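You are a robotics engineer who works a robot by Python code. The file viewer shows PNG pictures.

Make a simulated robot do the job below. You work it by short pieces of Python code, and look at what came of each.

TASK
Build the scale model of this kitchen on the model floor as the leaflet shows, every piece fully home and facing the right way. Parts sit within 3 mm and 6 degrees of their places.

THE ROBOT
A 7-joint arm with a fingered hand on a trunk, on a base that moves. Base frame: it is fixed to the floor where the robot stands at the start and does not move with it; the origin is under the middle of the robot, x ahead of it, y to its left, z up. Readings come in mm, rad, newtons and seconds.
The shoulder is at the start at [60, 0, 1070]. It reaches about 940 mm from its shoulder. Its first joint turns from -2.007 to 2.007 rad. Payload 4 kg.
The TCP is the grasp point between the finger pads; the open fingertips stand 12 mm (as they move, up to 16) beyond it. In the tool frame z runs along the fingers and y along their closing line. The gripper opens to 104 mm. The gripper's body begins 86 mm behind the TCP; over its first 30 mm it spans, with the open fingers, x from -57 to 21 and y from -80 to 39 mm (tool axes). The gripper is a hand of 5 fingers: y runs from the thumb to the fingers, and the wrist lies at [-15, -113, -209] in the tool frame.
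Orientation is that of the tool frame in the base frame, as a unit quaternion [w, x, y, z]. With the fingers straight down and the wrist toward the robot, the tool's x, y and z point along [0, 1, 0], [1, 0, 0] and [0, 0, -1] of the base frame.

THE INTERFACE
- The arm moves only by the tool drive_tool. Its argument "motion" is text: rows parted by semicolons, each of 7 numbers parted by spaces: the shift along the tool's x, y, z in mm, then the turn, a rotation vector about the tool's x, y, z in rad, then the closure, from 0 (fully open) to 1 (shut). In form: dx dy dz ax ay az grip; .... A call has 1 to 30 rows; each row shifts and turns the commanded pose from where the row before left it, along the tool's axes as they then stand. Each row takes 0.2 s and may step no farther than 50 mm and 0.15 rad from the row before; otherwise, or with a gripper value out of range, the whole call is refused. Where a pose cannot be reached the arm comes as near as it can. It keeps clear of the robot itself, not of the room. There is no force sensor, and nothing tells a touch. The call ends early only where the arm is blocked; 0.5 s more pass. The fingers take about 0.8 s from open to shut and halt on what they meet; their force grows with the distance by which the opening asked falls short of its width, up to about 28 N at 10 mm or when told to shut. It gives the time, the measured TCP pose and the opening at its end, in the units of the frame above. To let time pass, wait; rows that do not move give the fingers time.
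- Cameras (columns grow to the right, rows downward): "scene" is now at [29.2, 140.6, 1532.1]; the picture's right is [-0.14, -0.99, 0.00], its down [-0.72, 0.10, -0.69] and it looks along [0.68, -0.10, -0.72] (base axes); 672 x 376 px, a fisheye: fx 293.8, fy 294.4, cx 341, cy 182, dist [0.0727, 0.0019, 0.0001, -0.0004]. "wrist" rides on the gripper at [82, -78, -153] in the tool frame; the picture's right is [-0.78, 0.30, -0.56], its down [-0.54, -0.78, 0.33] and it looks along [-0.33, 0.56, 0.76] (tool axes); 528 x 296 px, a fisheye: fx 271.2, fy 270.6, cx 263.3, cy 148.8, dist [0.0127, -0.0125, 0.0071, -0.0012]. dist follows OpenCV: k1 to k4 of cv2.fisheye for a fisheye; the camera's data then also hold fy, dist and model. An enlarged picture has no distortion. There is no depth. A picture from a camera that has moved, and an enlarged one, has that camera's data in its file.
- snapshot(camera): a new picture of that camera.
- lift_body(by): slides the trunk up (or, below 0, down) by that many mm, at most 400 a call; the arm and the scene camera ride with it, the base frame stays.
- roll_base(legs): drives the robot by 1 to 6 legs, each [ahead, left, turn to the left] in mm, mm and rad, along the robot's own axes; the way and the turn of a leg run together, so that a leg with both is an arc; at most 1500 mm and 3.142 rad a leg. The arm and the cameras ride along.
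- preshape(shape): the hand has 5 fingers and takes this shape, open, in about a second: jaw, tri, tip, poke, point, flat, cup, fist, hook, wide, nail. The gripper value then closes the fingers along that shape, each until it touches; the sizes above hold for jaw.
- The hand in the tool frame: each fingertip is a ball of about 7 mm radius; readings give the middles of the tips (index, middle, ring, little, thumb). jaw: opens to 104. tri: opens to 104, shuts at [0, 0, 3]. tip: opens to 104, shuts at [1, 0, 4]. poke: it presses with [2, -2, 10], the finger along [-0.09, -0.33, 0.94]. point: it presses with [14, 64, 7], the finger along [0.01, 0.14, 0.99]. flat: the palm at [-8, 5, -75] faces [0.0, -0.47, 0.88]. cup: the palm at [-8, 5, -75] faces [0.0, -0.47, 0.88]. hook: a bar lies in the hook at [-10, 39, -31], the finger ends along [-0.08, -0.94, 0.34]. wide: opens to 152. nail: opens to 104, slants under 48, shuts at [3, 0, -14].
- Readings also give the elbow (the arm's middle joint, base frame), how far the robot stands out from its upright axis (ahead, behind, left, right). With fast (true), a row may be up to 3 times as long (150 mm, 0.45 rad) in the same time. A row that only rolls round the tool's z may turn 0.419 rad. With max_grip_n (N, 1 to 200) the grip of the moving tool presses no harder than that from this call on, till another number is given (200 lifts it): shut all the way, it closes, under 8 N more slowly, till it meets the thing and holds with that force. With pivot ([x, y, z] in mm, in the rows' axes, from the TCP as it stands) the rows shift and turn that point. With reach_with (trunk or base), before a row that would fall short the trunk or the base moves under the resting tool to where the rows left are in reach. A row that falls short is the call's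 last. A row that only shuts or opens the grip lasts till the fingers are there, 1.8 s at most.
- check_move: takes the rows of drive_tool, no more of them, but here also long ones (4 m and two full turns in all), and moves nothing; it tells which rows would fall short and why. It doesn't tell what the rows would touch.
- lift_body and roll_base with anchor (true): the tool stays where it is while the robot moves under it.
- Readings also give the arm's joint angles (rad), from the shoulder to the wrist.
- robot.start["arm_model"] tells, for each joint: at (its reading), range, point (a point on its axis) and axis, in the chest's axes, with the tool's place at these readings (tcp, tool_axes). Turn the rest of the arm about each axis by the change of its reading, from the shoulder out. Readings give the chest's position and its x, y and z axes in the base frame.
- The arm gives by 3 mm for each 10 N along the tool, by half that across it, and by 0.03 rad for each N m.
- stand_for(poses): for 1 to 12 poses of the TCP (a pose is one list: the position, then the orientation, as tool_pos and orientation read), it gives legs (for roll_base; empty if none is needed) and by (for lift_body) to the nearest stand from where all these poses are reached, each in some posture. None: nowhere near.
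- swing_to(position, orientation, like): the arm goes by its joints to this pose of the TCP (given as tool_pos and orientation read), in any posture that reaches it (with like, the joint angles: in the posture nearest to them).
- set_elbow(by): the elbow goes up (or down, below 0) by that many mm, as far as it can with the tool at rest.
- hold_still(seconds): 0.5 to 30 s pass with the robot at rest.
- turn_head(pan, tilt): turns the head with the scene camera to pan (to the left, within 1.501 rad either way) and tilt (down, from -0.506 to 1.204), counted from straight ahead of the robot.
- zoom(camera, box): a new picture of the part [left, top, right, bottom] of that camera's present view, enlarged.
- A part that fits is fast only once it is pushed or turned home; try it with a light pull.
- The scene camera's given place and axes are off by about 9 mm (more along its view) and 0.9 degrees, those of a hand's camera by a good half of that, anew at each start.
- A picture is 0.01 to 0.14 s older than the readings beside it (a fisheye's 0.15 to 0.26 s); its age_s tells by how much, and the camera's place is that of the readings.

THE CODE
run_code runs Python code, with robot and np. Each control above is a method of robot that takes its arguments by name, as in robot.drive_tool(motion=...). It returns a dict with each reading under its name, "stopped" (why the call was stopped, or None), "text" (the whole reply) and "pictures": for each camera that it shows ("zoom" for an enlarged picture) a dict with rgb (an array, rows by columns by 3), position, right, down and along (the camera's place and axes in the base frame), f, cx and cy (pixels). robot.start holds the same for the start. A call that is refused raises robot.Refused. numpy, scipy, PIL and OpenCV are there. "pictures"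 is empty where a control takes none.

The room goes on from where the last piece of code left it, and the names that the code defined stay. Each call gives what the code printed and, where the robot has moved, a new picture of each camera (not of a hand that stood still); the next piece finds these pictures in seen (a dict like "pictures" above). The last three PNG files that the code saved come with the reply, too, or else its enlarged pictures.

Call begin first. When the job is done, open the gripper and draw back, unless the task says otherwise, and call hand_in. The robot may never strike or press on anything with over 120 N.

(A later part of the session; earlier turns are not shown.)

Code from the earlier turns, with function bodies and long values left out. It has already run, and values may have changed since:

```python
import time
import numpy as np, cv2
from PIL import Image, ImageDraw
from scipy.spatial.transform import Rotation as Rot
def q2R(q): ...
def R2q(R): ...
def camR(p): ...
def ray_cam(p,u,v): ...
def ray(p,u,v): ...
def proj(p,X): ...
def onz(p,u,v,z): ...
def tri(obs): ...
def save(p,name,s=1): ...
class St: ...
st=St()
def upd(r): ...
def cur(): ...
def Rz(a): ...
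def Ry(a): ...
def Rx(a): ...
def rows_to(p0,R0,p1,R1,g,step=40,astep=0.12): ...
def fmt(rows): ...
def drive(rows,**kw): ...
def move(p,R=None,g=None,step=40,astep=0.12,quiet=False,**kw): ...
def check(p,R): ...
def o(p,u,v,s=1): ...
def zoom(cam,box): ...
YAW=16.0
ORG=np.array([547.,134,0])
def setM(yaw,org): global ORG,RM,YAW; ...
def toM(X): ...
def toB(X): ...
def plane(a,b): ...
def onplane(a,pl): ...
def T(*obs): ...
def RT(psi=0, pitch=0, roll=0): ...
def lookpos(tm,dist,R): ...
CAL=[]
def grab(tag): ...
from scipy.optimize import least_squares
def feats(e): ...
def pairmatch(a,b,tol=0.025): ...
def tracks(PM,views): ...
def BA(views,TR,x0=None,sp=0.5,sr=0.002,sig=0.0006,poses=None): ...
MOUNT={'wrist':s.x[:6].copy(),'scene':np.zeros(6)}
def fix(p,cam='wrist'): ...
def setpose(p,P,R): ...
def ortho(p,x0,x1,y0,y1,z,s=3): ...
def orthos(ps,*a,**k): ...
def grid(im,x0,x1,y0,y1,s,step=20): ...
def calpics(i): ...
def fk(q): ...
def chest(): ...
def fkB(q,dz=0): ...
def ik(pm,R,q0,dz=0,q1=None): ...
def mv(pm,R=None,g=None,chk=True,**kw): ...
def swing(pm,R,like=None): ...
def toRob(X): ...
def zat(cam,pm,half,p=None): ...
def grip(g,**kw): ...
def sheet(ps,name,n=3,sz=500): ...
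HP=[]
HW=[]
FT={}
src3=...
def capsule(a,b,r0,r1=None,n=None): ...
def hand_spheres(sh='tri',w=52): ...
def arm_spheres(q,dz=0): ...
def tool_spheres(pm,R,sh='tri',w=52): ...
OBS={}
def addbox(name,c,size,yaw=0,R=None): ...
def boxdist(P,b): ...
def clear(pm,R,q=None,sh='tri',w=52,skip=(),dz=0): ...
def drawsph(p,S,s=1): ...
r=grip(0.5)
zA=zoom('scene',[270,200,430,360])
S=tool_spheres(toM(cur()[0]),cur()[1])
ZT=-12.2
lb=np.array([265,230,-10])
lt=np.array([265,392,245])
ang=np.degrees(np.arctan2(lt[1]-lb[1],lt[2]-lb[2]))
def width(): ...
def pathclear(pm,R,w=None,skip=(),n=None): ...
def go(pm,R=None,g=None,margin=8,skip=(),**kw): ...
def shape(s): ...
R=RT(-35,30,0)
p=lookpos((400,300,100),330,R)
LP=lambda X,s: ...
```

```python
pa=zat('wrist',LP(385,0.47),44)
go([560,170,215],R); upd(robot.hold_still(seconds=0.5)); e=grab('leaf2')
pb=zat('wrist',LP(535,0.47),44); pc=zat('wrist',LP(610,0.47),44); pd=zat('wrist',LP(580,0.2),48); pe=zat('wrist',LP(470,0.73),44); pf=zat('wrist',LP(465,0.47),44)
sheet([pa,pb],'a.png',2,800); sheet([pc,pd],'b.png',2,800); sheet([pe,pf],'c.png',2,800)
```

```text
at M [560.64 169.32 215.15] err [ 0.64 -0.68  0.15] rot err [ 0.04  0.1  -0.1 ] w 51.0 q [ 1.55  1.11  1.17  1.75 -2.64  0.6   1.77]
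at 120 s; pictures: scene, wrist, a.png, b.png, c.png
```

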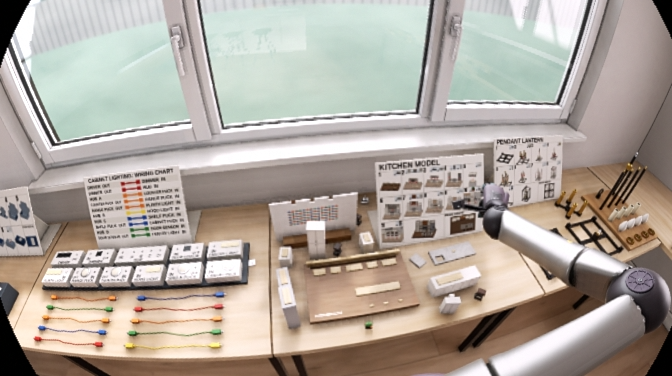

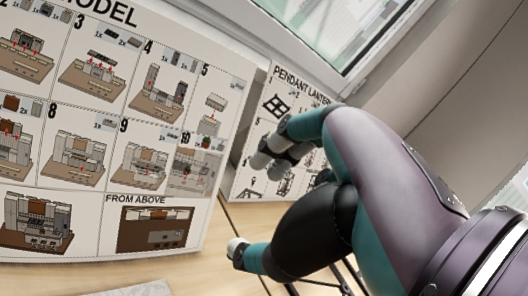

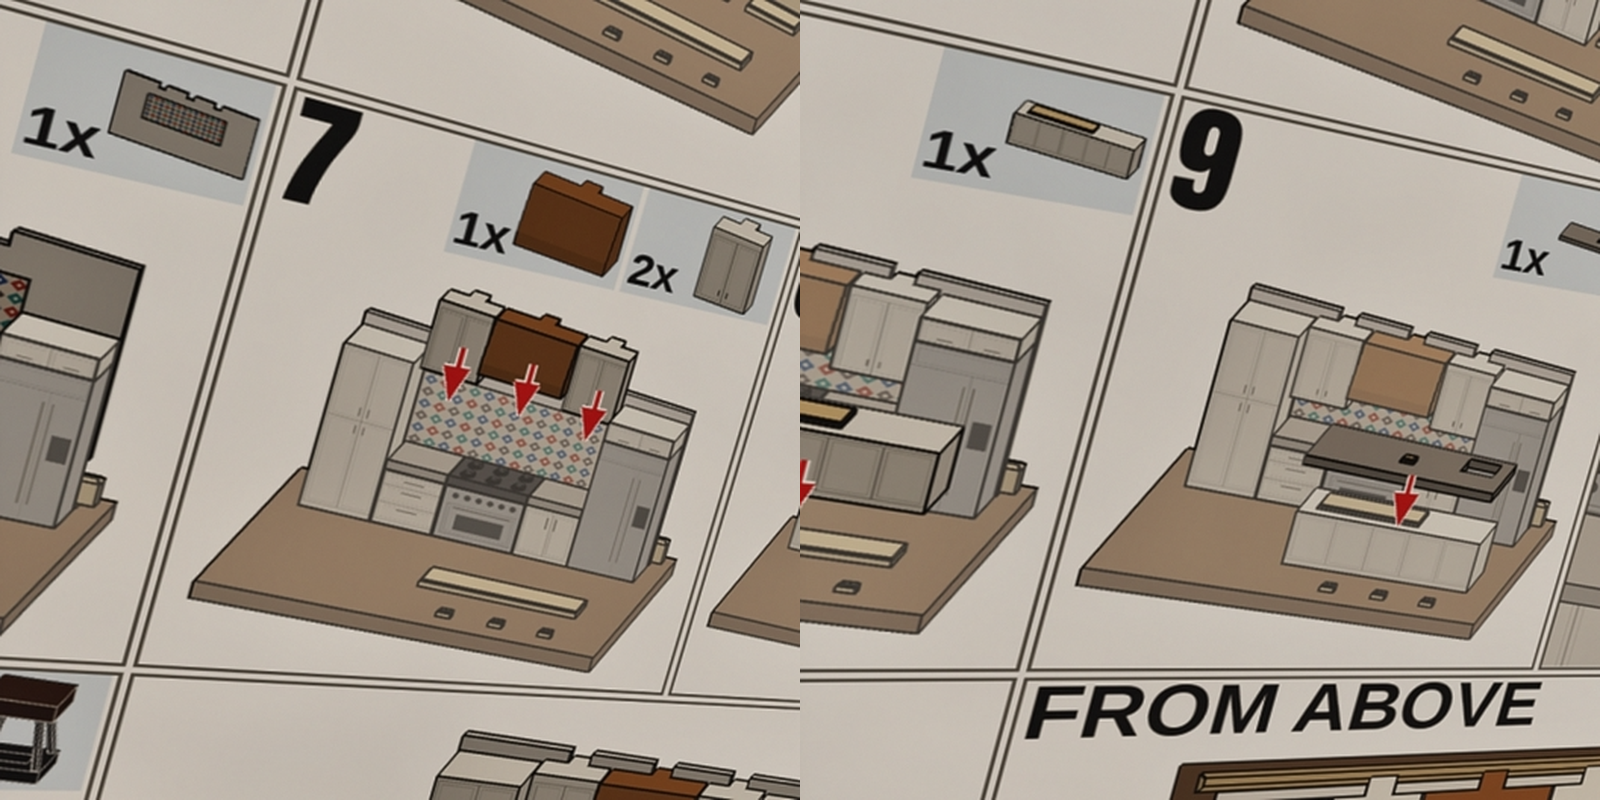

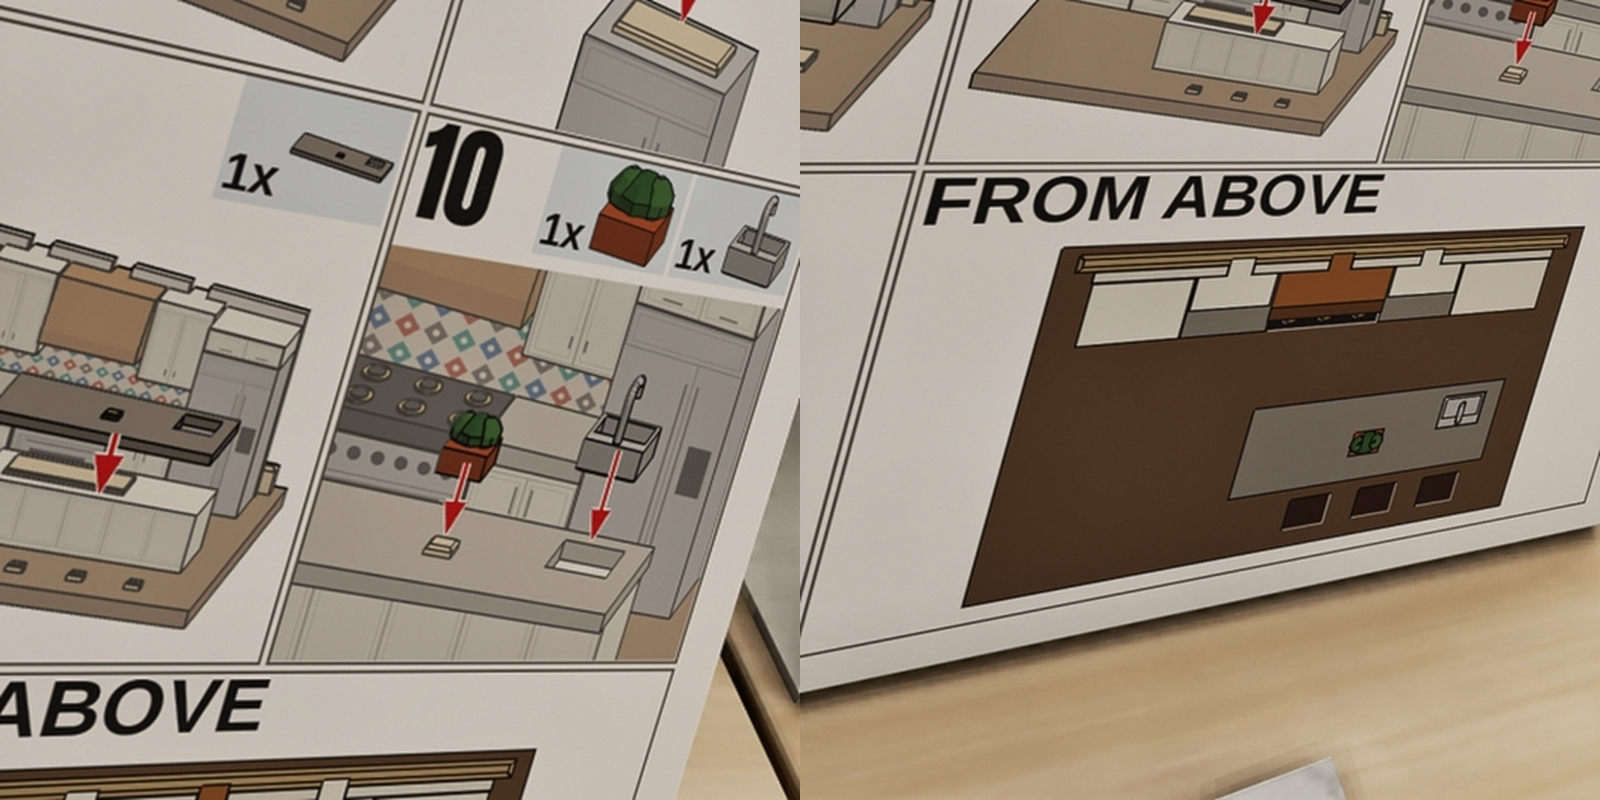

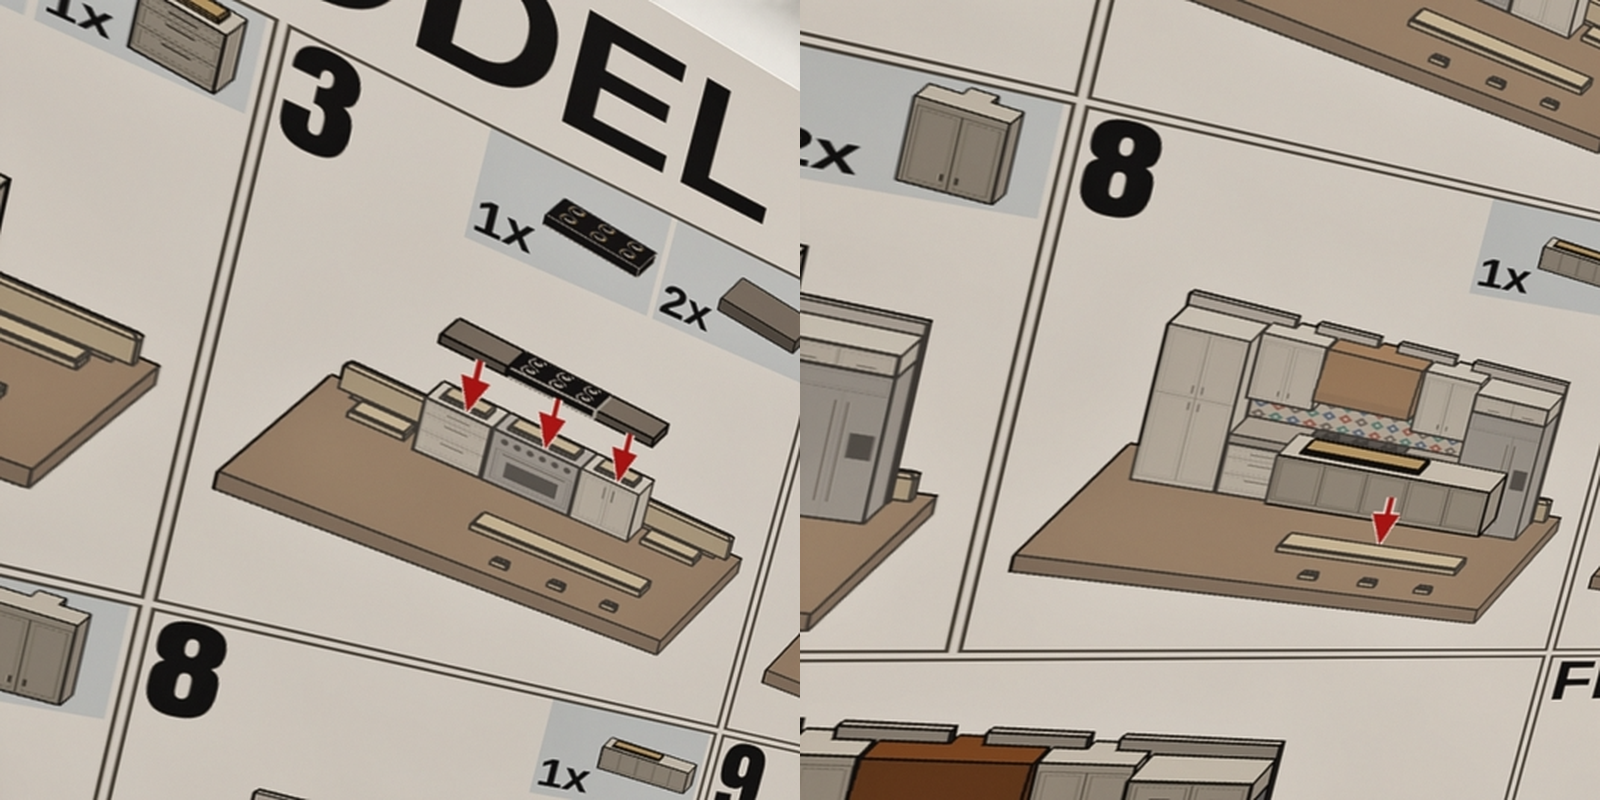

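```python
pg=zat('wrist',LP(618,0.48),25); ph=zat('wrist',LP(608,0.19),25); sheet([pg,ph],'b.png',2,700)
go([500,60,260],RT(-20,0,0))
plan2=[((450,90,0),380,-20,0,0),((440,80,0),380,30,-15,0),((400,90,0),340,-50,-10,0),((230,110,0),300,0,-10,0),((100,130,0),330,20,-10,0),((-50,130,20),370,10,-10,0),((-50,130,20),370,-50,0,0),((130,230,20),400,-40,-10,0)]
for i,(t,d,ps,pi,ro) in enumerate(plan2):
    R=RT(ps,pi,ro); p=lookpos(t,d,R)
    try:
        r=go(p,R); upd(robot.hold_still(seconds=0.5)); grab('s%d'%i)
    except RuntimeError as ex: print(i,p,ex)
print(len(CAL))
sheet([e['full'] for e in CAL[12:]],'a.png',3,528)
```

```text
at M [496.54  59.71 259.65] err [-3.46 -0.29 -0.35] rot err [ 0.36  0.06 -0.06] w 51.0 q [ 0.71  0.39 -0.2   1.76 -2.37 -0.53  2.07]
at M [522.83  -5.38 199.95] err [ 0.76 -2.53 -0.45] rot err [-0.21  0.15  0.02] w 51.0 q [ 0.93  0.45 -0.11  1.88 -2.12 -0.49  1.66]
at M [530.47 121.16 211.85] err [ 0.02 -1.13  2.08] rot err [-0.19  0.05 -0.04] w 51.0 q [ 0.67  0.85 -0.27  1.09 -2.52 -1.19  1.58]
at M [448.83   2.46 169.55] err [ 0.42 -0.7   0.53] rot err [ 0.09 -0.39  0.04] w 51.0 q [ 0.13  0.51 -0.74  2.01 -2.34 -0.35  2.61]
at M [326.54 102.9  128.35] err [ 0.74  3.52 -1.47] rot err [-0.2   0.24  0.03] w 51.0 q [ 0.35  0.58 -0.19  1.89 -2.23 -0.39  1.89]
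at M [196.5  147.19 160.95] err [-0.54 -0.35  1.73] rot err [-0.17 -0.3  -0.18] w 51.0 q [ 0.07  0.54 -0.18  1.82 -2.39 -0.48  1.99]
at M [ 52.78 121.27 216.45] err [ 0.95 -1.48 -1.97] rot err [0.36 0.01 0.12] w 51.0 q [-0.76  0.45 -0.74  1.9  -2.49 -0.5   2.63]
6 [-31.47  16.29 211.1 ] not moved: would fall short: row 3, 4 (row 3: joint 7 at its end (1 is at the shoulder); short by 28.0 mm and 0.227 rad; another posture of the arm reaches the last pose; with reach_with the robot looks for a place from which the rows are in reach)
fingertips at the last pose, as now bent (base frame): [[593.0, 157.0, 945.0], [583.0, 143.0, 945.0], [541.0, 153.0, 1003.0], [533.0, 144.0, 1010.0], [533.0, 189.0, 945.0]]
at M [185.81 142.63 248.15] err [-1.23  0.85  0.32] rot err [-0.14 -0.12  0.04] w 51.0 q [-0.96  1.1  -1.63  1.8  -1.98 -1.05  3.01]
19
at 140 s; pictures: scene, wrist, b.png, a.png
```

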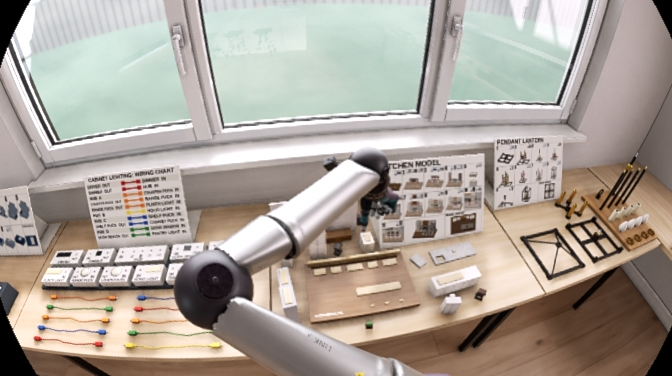

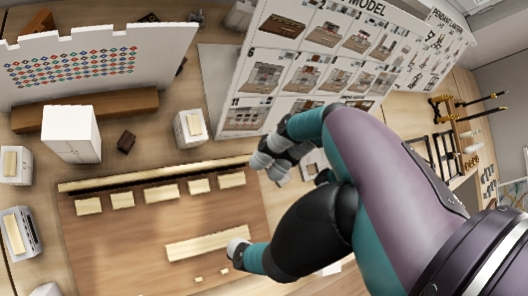

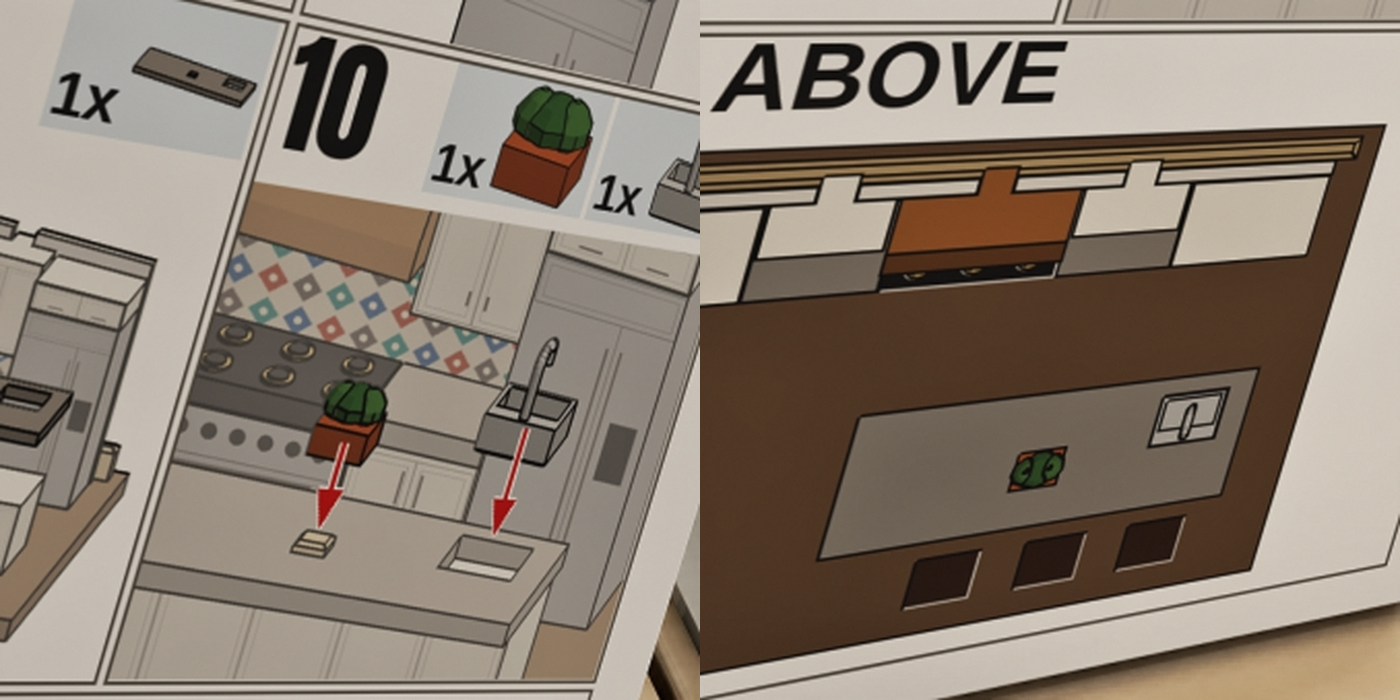

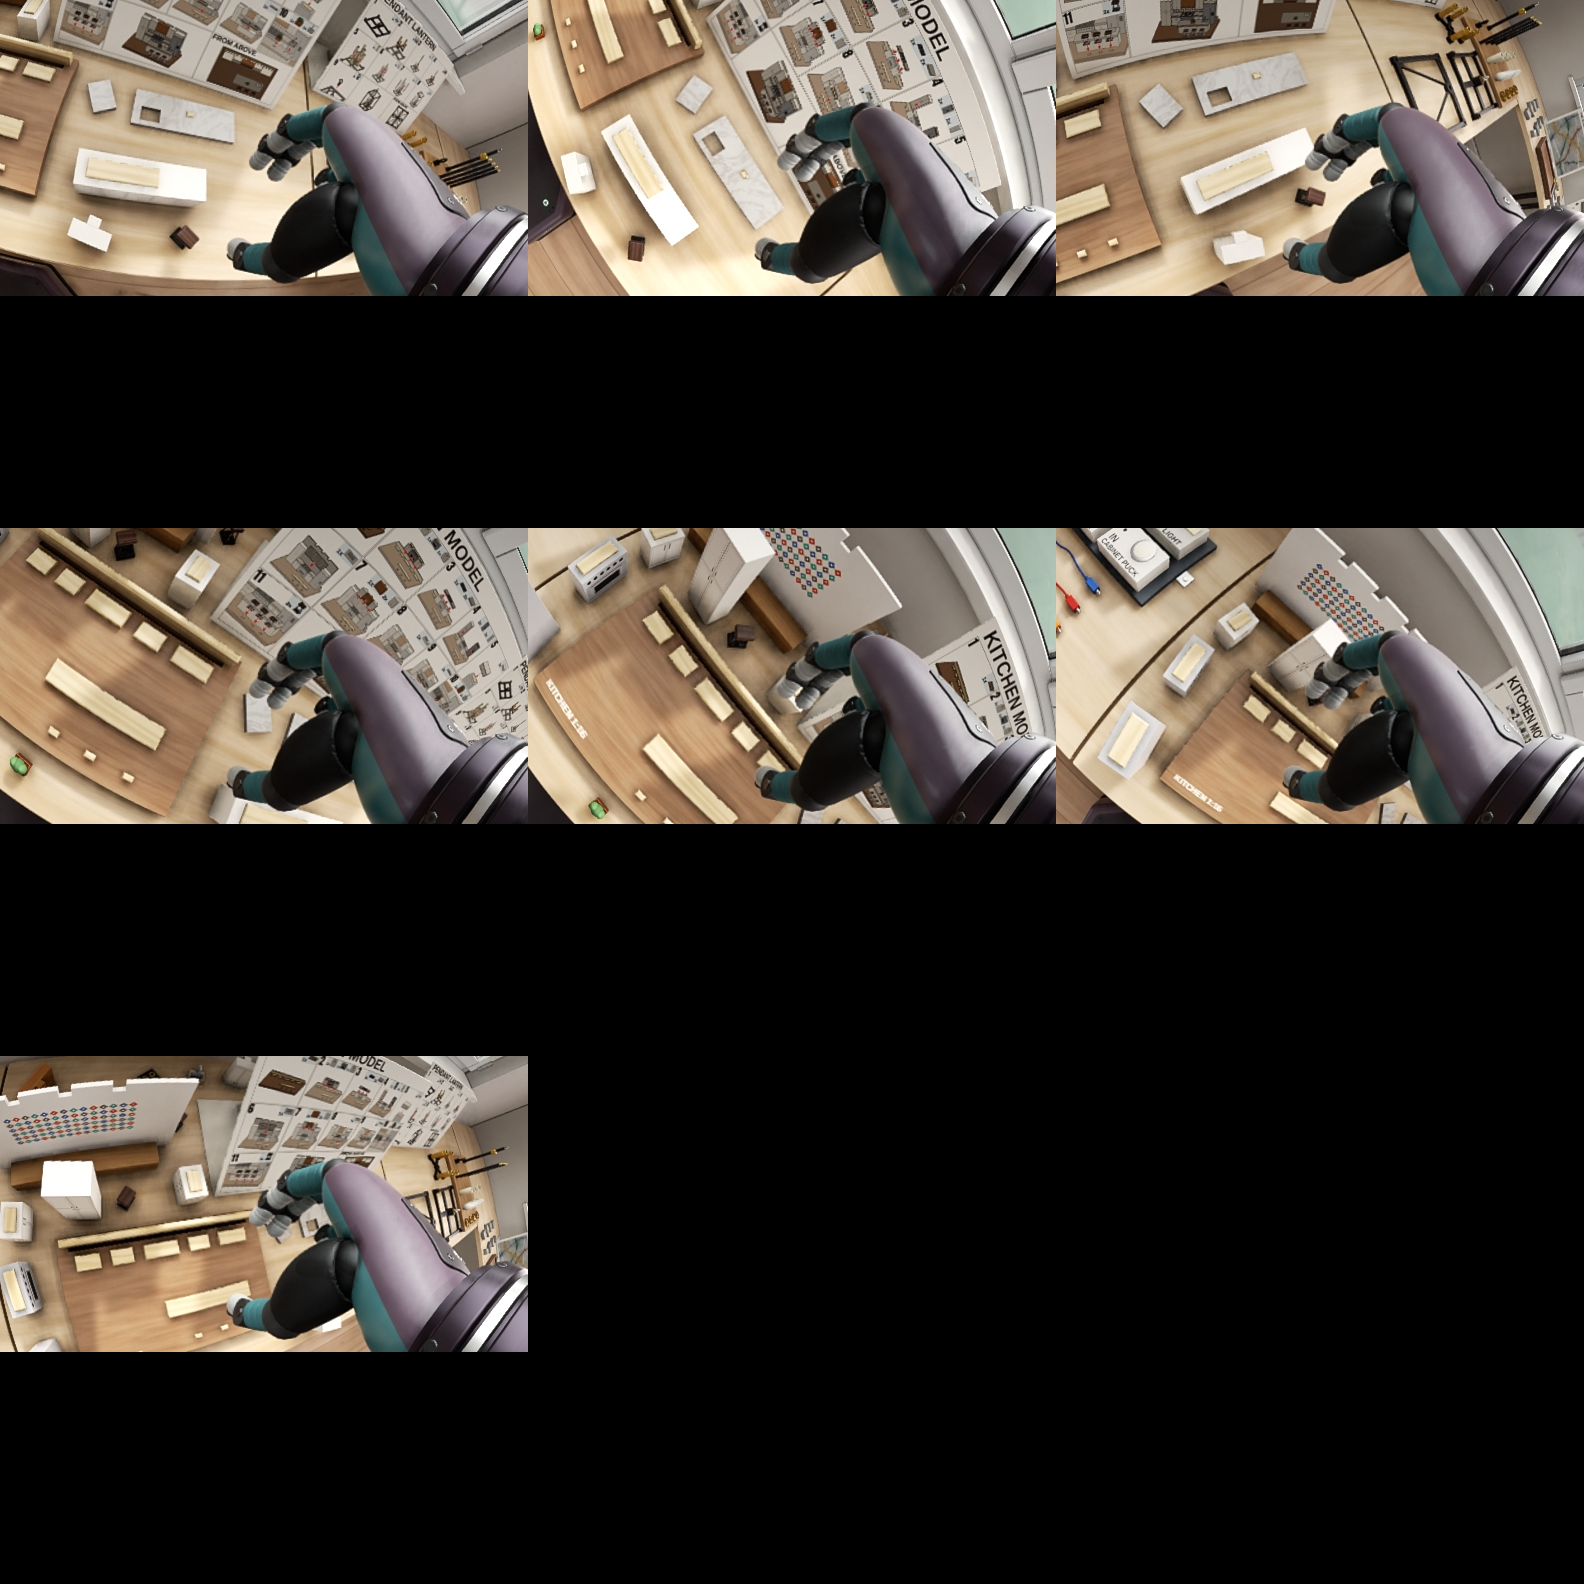

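```python
t0=time.time()
for e in CAL:
    if 'K' not in e: feats(e)
    e['raw']=e.get('raw',e['full'])
V=[dict(full=fix(e['raw']),K=e['K'],D=e['D']) for e in CAL]
PM={}
for i in range(len(V)):
    for j in range(i+1,len(V)):
        PM[i,j]=pairmatch(V[i],V[j],tol=0.008)
TR=tracks(PM,V); print(len(TR),time.time()-t0)
```

```text
1649 28.216660737991333
at 140 s; pictures: none, as the robot has not moved
```

```python
t0=time.time()
def pre_err(views,TR,P,R):
    out=[];XX=[]
    for t in TR:
        A=np.zeros((3,3)); b=np.zeros(3); ds=[(P[v],R[v]@d) for v,d in t.items()]
        for p_,d in ds: M=np.eye(3)-np.outer(d,d); A+=M; b+=M@p_
        X=np.linalg.solve(A+1e-9*np.eye(3),b); XX.append(X)
        out.append(max(np.linalg.norm(np.cross((X-p_)/np.linalg.norm(X-p_),d)) if (X-p_)@d>120 else 1 for p_,d in ds))
    return np.array(out),np.array(XX)
te,XX=pre_err(V,TR,[v['full']['position'] for v in V],[camR(v['full']) for v in V]); print(np.percentile(te,[25,50,75,90])*1000)
TR1=[t for t,e in zip(TR,te) if e<0.006]
x0=np.r_[MOUNT['wrist'],np.zeros(6*len(CAL))]
s,X,te,CP=BA(CAL,TR1,x0); print(len(TR1),np.percentile(te,[25,50,75,90])*1000,time.time()-t0)
TR2=[t for t,e in zip(TR1,te) if e<0.0015]
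s,X,te,CP=BA(CAL,TR2,s.x); print(len(TR2),np.percentile(te,[25,50,75,90])*1000)
print('mount',s.x[:3],np.degrees(s.x[3:6])); y=s.x[6:].reshape(-1,6); print(np.c_[y[:,:3],np.degrees(y[:,3:]),[sum(i in t for t in TR2) for i in range(len(CAL))]])
C=np.linalg.inv(s.jac.T@s.jac); print('sd',np.sqrt(np.diag(C))[:3],np.degrees(np.sqrt(np.diag(C))[3:6]))
HT=np.array([np.r_[q2R(e['q']).T@(P-e['tp']), np.degrees(Rot.from_matrix(q2R(e['q']).T@R).as_rotvec())] for e,P,R in zip(CAL,*CP)]); print(HT.mean(0),HT.std(0))
XM=toM(X); sel=(XM[:,0]>5)&(XM[:,0]<310)&(XM[:,1]>0)&(XM[:,1]<140)&(abs(XM[:,2])<2.5)
print('floor plane',np.linalg.lstsq(np.c_[XM[sel][:,:2]-[160,70],np.ones(sel.sum())],XM[sel][:,2],rcond=None)[0]*[100,100,1],sel.sum())
```

```text
[ 2.5   3.6   5.68 71.58]
1259 [0.3  0.61 1.38 2.64] 8.743521928787231
973 [0.23 0.45 0.77 1.1 ]
mount [ 6.6  -4.49  2.5 ] [-0.06 -0.23  0.33]
[[ -0.11   0.42   0.41   0.09  -0.07  -0.06 274.  ]
 [ -0.25   0.62   0.1    0.07   0.04  -0.02 318.  ]
 [  0.36   0.11   0.57  -0.01  -0.01   0.11 299.  ]
 [ -0.49   0.13  -1.53  -0.06   0.04   0.06 178.  ]
 [ -0.29  -0.41   0.66   0.04   0.02   0.11 210.  ]
 [  0.25  -0.73   0.29   0.01   0.01   0.09 300.  ]
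 [  0.39   0.53  -0.98  -0.03  -0.04  -0.01 210.  ]
 [ -1.38  -0.26   0.06  -0.06   0.01  -0.05 272.  ]
 [ -0.15   0.06  -0.99   0.03  -0.08  -0.04  31.  ]
 [ -0.04   0.18  -0.08  -0.02  -0.15   0.     1.  ]
 [ -0.29  -0.55   0.56  -0.06   0.08  -0.14 276.  ]
 [ -0.45  -0.07  -0.47   0.01  -0.01  -0.   191.  ]
 [  0.29  -0.17  -0.39   0.05  -0.05   0.02 302.  ]
 [ -0.14  -0.27   0.62  -0.01   0.01  -0.05 305.  ]
 [  0.35   0.33   0.63   0.07  -0.     0.01 285.  ]
 [  0.57   0.23  -0.29   0.04   0.06   0.04 128.  ]
 [  0.97  -0.16  -0.37  -0.02   0.04  -0.01 222.  ]
 [  0.18   0.18   0.31  -0.06  -0.05  -0.06 165.  ]
 [ -0.04  -0.3   -0.32  -0.06   0.08   0.01 221.  ]]
sd [0.47 0.43 0.61] [0.06 0.06 0.06]
[  78.46  -71.32 -155.92  -38.28   38.54  144.01] [0.59 0.74 0.61 0.1  0.12 0.08]
floor plane [ 0.06 -0.06 -0.18] 197
at 140 s; pictures: none, as the robot has not moved
```

```python
MOUNT['wrist']=s.x[:6].copy(); setM(YAW,toB([0,0,-0.18]))
src4=r'''
from scipy.ndimage import map_coordinates, gaussian_filter
def box_edges(c,size,R,which=None):
    # c = middle of the bottom face; size = w,d,h
    w,d,h=size; out=[]; c=np.array(c,float)
    P=lambda x,y,z: c+R@np.array([x*w/2,y*d/2,z*h]); ex,ey,ez=R.T
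    for z,nz,t in((0,-ez,'b'),(1,ez,'t')):
        out+=[(P(-1,-1,z),P(1,-1,z),nz,-ey,t+'F'),(P(-1,1,z),P(1,1,z),nz,ey,t+'B'),(P(-1,-1,z),P(-1,1,z),nz,-ex,t+'L'),(P(1,-1,z),P(1,1,z),nz,ex,t+'R')]
    for x,a in((-1,'L'),(1,'R')):
        for y,b in((-1,'F'),(1,'B')): out.append((P(x,y,0),P(x,y,1),x*ex,y*ey,'v'+b+a))
    if which is not None: out=[e for e in out if any(e[4].startswith(k) for k in which)]
    return out
def occluded(C,P,boxes,sph=None):
    m=np.zeros(len(P),bool)
    for c,h,R in boxes:
        o=(C-c)@R; d=(P-C)@R; d=np.where(abs(d)<1e-9,1e-9,d)
        t1=(-h-o)/d; t2=(h-o)/d; tn=np.minimum(t1,t2).max(1); tf=np.maximum(t1,t2).min(1)
        m|=(tn<tf)&(tn<1-1.0/np.linalg.norm(d,axis=1))&(tf>0)
    if sph is not None:
        d=P-C; L=np.linalg.norm(d,axis=1); d=d/L[:,None]; v=sph[:,:3]-C; t=d@v.T
        dist2=(v**2).sum(1)[None]-t**2
        m|=((dist2<sph[:,3][None]**2)&(t>20)&(t<L[:,None]+sph[:,3][None]*0.5)).any(1)
    return m
def smooth(p):
    if '_s' not in p: p['_s']=gaussian_filter(p['rgb'].astype(np.float32)**0.8,(0.9,0.9,0))
    return p['_s']
def visible(p,e,lim=0.06):
    C=toM(p['position']); v=C-(e[0]+e[1])/2; v/=np.linalg.norm(v); a,b=v@e[2],v@e[3]
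    return max(a,b)>lim
def sample_edges(p,E,rmm,occ=(),ds=1.5,thr=0.7):
    C=toM(p['position']); im=smooth(p); H,W=im.shape[:2]; out=[]
    for k,e in enumerate(E):
        if not visible(p,e): continue
        L=np.linalg.norm(e[1]-e[0]); n=int(np.clip(L/ds,4,40)); m=min(0.2,1.5/L); ts=np.linspace(m,1-m,n)
        P=e[0]+ts[:,None]*(e[1]-e[0]); ok=~occluded(C,P,occ,p.get('sph'))
        if ((toB(P)-p['position'])@p['along']).min()<20: continue
        uv=proj(p,toB(P)); t=proj(p,toB(P+(e[1]-e[0])/L*0.5))-uv; tn=np.linalg.norm(t,axis=1); t/=tn[:,None]; nr=np.c_[-t[:,1],t[:,0]]
        pxmm=p['f']/np.linalg.norm(P-C,axis=1).mean()
        if tn.mean()*2<0.2*pxmm: continue
        r=max(2.0,rmm*pxmm); ss=np.arange(-r-1,r+1.01,0.5)
        ok&=(uv[:,0]>r+3)&(uv[:,0]<W-r-4)&(uv[:,1]>r+3)&(uv[:,1]<H-r-4)
        for i in np.where(ok)[0]:
            pts=uv[i][None,None]+ss[:,None,None]*nr[i]+np.array([-2,-1,0,1,2.])[None,:,None]*t[i]
            prof=np.stack([map_coordinates(im[...,c],[pts[...,1],pts[...,0]],order=1).mean(1) for c in range(3)],1)
            g=np.linalg.norm(prof[2:]-prof[:-2],axis=1); s2=ss[1:-1]
            pk=np.where((g[1:-1]>=g[:-2])&(g[1:-1]>g[2:])&(g[1:-1]>thr))[0]+1
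            if not len(pk): continue
            j=pk[np.argmax(np.sqrt(g[pk])*np.exp(-0.5*(s2[pk]/(0.8*r))**2))]
            den=g[j-1]-2*g[j]+g[j+1]; off=s2[j]+(0.25*(g[j-1]-g[j+1])/den if den<0 else 0)
            out.append((k,ts[i],*(uv[i]+off*nr[i]),*nr[i],pxmm))
    return np.array(out).reshape(-1,7)
def efit(pics,model,x0,sd,radii=(2.5,1.2,0.6,0.5),occ=(),verbose=True,perpic=False):
    x0=np.array(x0,float); sd=np.array(sd,float); x=x0.copy(); free=sd>0
    mod=(lambda x,i: model(x,i)) if perpic else (lambda x,i: model(x))
    for rm in radii:
        S=[sample_edges(p,mod(x,i),rm,occ) for i,p in enumerate(pics)]
        def res(y):
            xx=x0.copy(); xx[free]=y; out=[]; E=None
            for i,(p,s_) in enumerate(zip(pics,S)):
                if not len(s_): continue
                if E is None or perpic: E=mod(xx,i); A=np.array([e[0] for e in E]); B=np.array([e[1] for e in E])
                k=s_[:,0].astype(int); P=A[k]+s_[:,1:2]*(B[k]-A[k])
                out.append(((proj(p,toB(P))-s_[:,2:4])*s_[:,4:6]).sum(1)/s_[:,6]/max(0.15,rm*0.2))
            return np.concatenate(out+[((xx-x0)/np.where(free,sd,1))[free]])
        s=least_squares(res,x[free],loss='cauchy'); x[free]=s.x
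    r=s.fun[:-free.sum()]*max(0.15,rm*0.2)
    if verbose: print('fit',x,'n',len(r),'med|r| %.2f mm'%(np.median(abs(r)) if len(r) else -1))
    efit.S=S; efit.s=s
    return x
def overlay(p,E,s=2,col=(255,0,0),I=None,allv=False,crop=None):
    if I is None: I=Image.fromarray(p['rgb']); I=I.resize((int(I.width*s),int(I.height*s)),Image.LANCZOS)
    d=ImageDraw.Draw(I)
    for e in E:
        if allv or visible(p,e,0):
            uv=(proj(p,toB(np.linspace(e[0],e[1],8)))+.5)*s-.5; d.line([tuple(u) for u in uv],fill=col,width=1)
    return I
def virt(ps,c,half,n=600):
    # pinhole view from the same camera, looking at c (M), upright
    p=ps[0]; a=toB(c)-p['position']; L=np.linalg.norm(a); a/=L
    up=np.array([0,0,1.]) if abs(a[2])<0.9 else RM[:,1]
    r=np.cross(a,up); r/=np.linalg.norm(r); dn=np.cross(a,r); f=n/2/(half/L)
    u,v=np.meshgrid(np.arange(n)-(n-1)/2,np.arange(n)-(n-1)/2); D=(a[None,None]*f+u[...,None]*r+v[...,None]*dn).reshape(-1,3)
    out=np.zeros((n,n,3),np.uint8)
    for q in sorted(ps,key=lambda q:q['f']):
        uv=proj(q,q['position']+D).reshape(n,n,2).astype(np.float32); h,w=q['rgb'].shape[:2]
        m=(uv[...,0]>1)&(uv[...,0]<w-2)&(uv[...,1]>1)&(uv[...,1]<h-2); im=cv2.remap(q['rgb'],uv[...,0],uv[...,1],cv2.INTER_CUBIC); out[m]=im[m]
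    return dict(rgb=out,position=p['position'],right=r,down=dn,along=a,f=f,cx=(n-1)/2,cy=(n-1)/2,fixed=True,sph=p.get('sph'))
def handsph(pm,R,sh,w,grow=1.5):
    S=tool_spheres(np.array(pm),R,sh,w); v=np.vstack([S[k] for k in ('fing','thumb','curl','palm') if k in S]); v[:,3]+=grow; return v
'''
open('h4.py','w').write(src4); exec(src4)
_cp={}
def calpics(i):
    if i not in _cp:
        e=CAL[i]; sph=handsph(toM(e['tp']),q2R(e['q']),'jaw' if i<10 else 'tri',104 if i<10 else 52,3)
        _cp[i]=[dict(setpose(z,CP[0][i],CP[1][i]),sph=sph) for z in e['z']]
    return _cp[i]
def sheet(ps,name,n=3,sz=500):
    ims=[p if isinstance(p,Image.Image) else Image.fromarray(p['rgb']) for p in ps]; hh=int(sz*ims[0].height/ims[0].width)
    W=Image.new('RGB',(sz*min(n,len(ps)),hh*((len(ps)+n-1)//n)))
    for i,im in enumerate(ims): W.paste(im if im.width==sz else im.resize((sz,int(sz*im.height/im.width)),Image.LANCZOS),(sz*(i%n),hh*(i//n)))
    W.save(name)
sheet([virt(calpics(i),[215,165,0],50) for i in (15,2,6)]+[virt(calpics(i),[205,30,0],40) for i in (15,2,3)],'a.png',3,600)
```

```text
at 140 s; pictures: a.png
```

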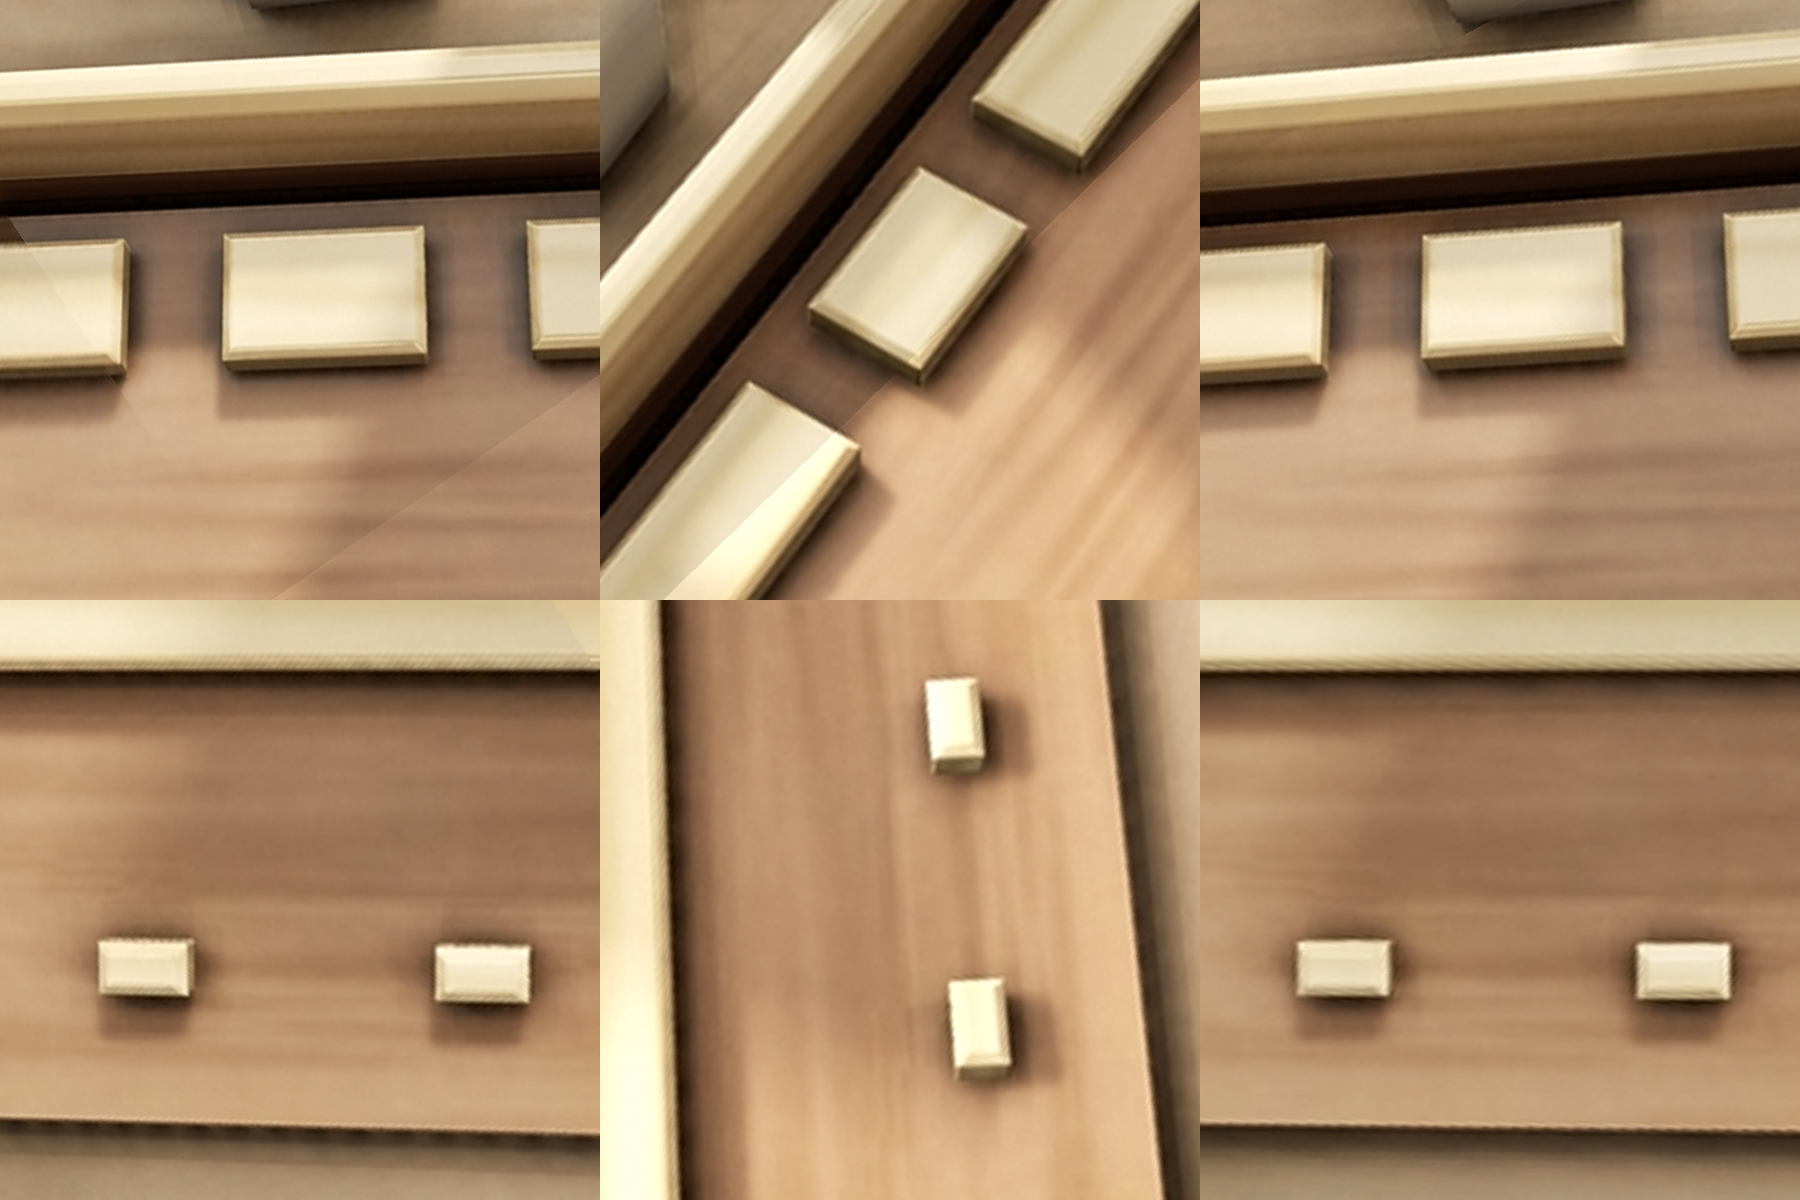

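```python
FV=[1,2,3,4,5,6,7,15,16,17,18]
allp=lambda ids:[p for i in ids for p in calpics(i)]
def boxm(x,which=None): return box_edges(x[:3],x[4:7],Rz(x[3]),which)
occ=[OBS[k] for k in('pantry','fridge','drawcab','rail')]
x=efit(allp(FV),lambda x:box_edges([x[0],x[1],x[2]-12],[x[4],x[5],12],Rz(x[3]),['t']),[164,100,0,0,328,200],[3,3,1,1,3,3],occ=occ)
setM(YAW+x[3],toB(np.array([x[0],x[1],0])+Rz(x[3])@[-x[4]/2,-x[5]/2,0])); print(YAW,ORG); FLW,FLD=x[4:6]; _cp={}
TEN={}
for n,(cx,cy,w,d) in dict(pantry=(45.5,163,40,22),draw=(98.5,163,34,22),oven=(159,163,54,22),door=(220,163,34,22),fridge=(278,163,49,22),island=(217,73,142,27),s1=(184,20,12,8),s2=(229.5,20,12,8),s3=(275,20,12,8)).items():
    print(n,end=' '); TEN[n]=efit(allp(FV),lambda x:boxm(x,['t','b']),[cx,cy,0,0,w,d,3.5],[2,2,0,0.3,2,2,1],radii=(2,1,0.6,0.5))
p=virt(calpics(15),[215,150,0],110,800); p2=virt(calpics(2),[100,165,0],90,800)
E=sum([boxm(v) for v in TEN.values()],[])+box_edges([FLW/2,FLD/2,-12],[FLW,FLD,12],np.eye(3))
sheet([overlay(p,E,1),overlay(p2,E,1)],'a.png',2,800)
```

```text
fit [164.57  99.24  -0.27   0.07 329.91 200.01] n 1211 med|r| 0.14 mm
14.62175268456569 [553.76 133.43 736.47]
pantry fit [ 45.68 161.82   0.    -0.18  40.86  20.49   5.1 ] n 1732 med|r| 0.36 mm
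draw fit [ 99.68 162.32   0.     0.19  33.11  21.9    5.28] n 2018 med|r| 0.23 mm
oven fit [159.87 162.13   0.     0.    53.18  19.98   5.35] n 2156 med|r| 0.22 mm
door fit [219.98 164.     0.    -0.09  33.22  23.73   5.28] n 1049 med|r| 0.09 mm
fridge fit [277.6  163.96   0.     0.01  48.21  23.59   5.4 ] n 1095 med|r| 0.09 mm
island fit [217.47  73.26   0.    -0.02 140.34  28.16   5.39] n 1856 med|r| 0.13 mm
s1 fit [184.88  20.73   0.    -0.05  12.09   9.     4.34] n 433 med|r| 0.18 mm
s2 fit [229.96  20.83   0.    -0.05  12.12   8.76   4.48] n 442 med|r| 0.17 mm
s3 fit [275.02  20.77   0.     0.01  12.04   8.74   4.66] n 261 med|r| 0.18 mm
at 140 s; pictures: a.png
```

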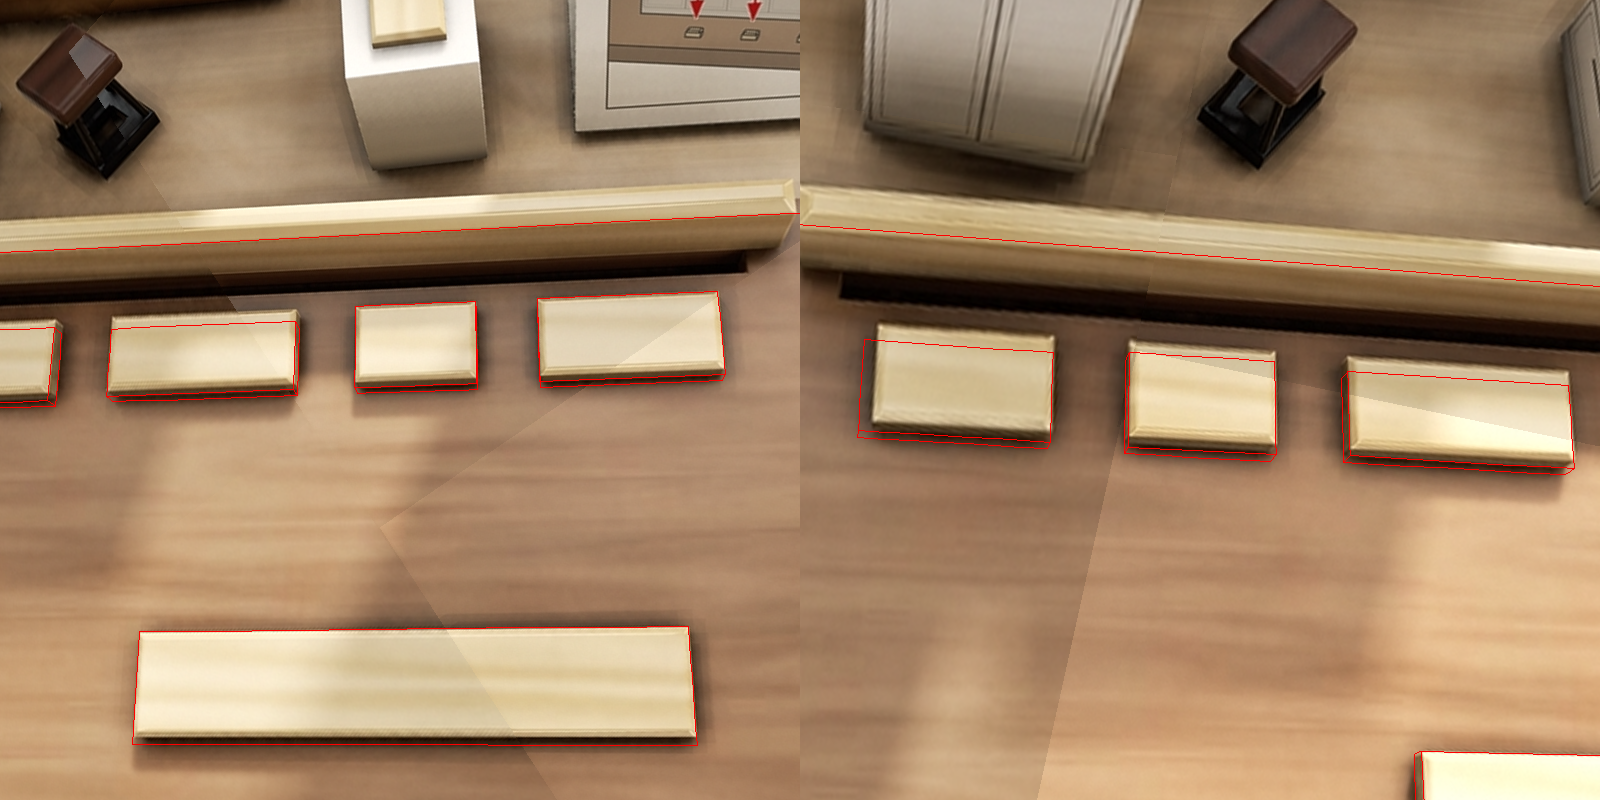

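```python
for n,(cx,cy,w,d) in dict(pantry=(47,164,39,23.7),draw=(99.9,164,33.2,23.7),oven=(159.9,164,53.2,23.7)).items():
    print(n,end=' '); TEN[n]=efit(allp(FV),lambda x:boxm(x,['t','b']),[cx,cy,0,0,w,d,5.3],[2,2,0,0.3,2,2,1],radii=(1,0.6,0.5))
def tv(c,half,ids,n=600): return [virt(calpics(i),c,half,n) for i in ids]
A=tv([-55,25,60],90,(17,0,3)); B=tv([-60,180,20],85,(17,3,7)); C_=tv([58,248,60],100,(18,2,3))
sheet(A+B+C_,'a.png',3,600)
```

```text
pantry fit [ 47.04 163.65   0.    -0.08  38.18  24.17   5.25] n 1922 med|r| 0.16 mm
draw fit [ 99.68 163.58   0.     0.07  33.12  24.4    5.32] n 2539 med|r| 0.15 mm
oven fit [159.86 163.98   0.     0.02  53.18  23.67   5.29] n 2277 med|r| 0.16 mm
at 140 s; pictures: a.png
```

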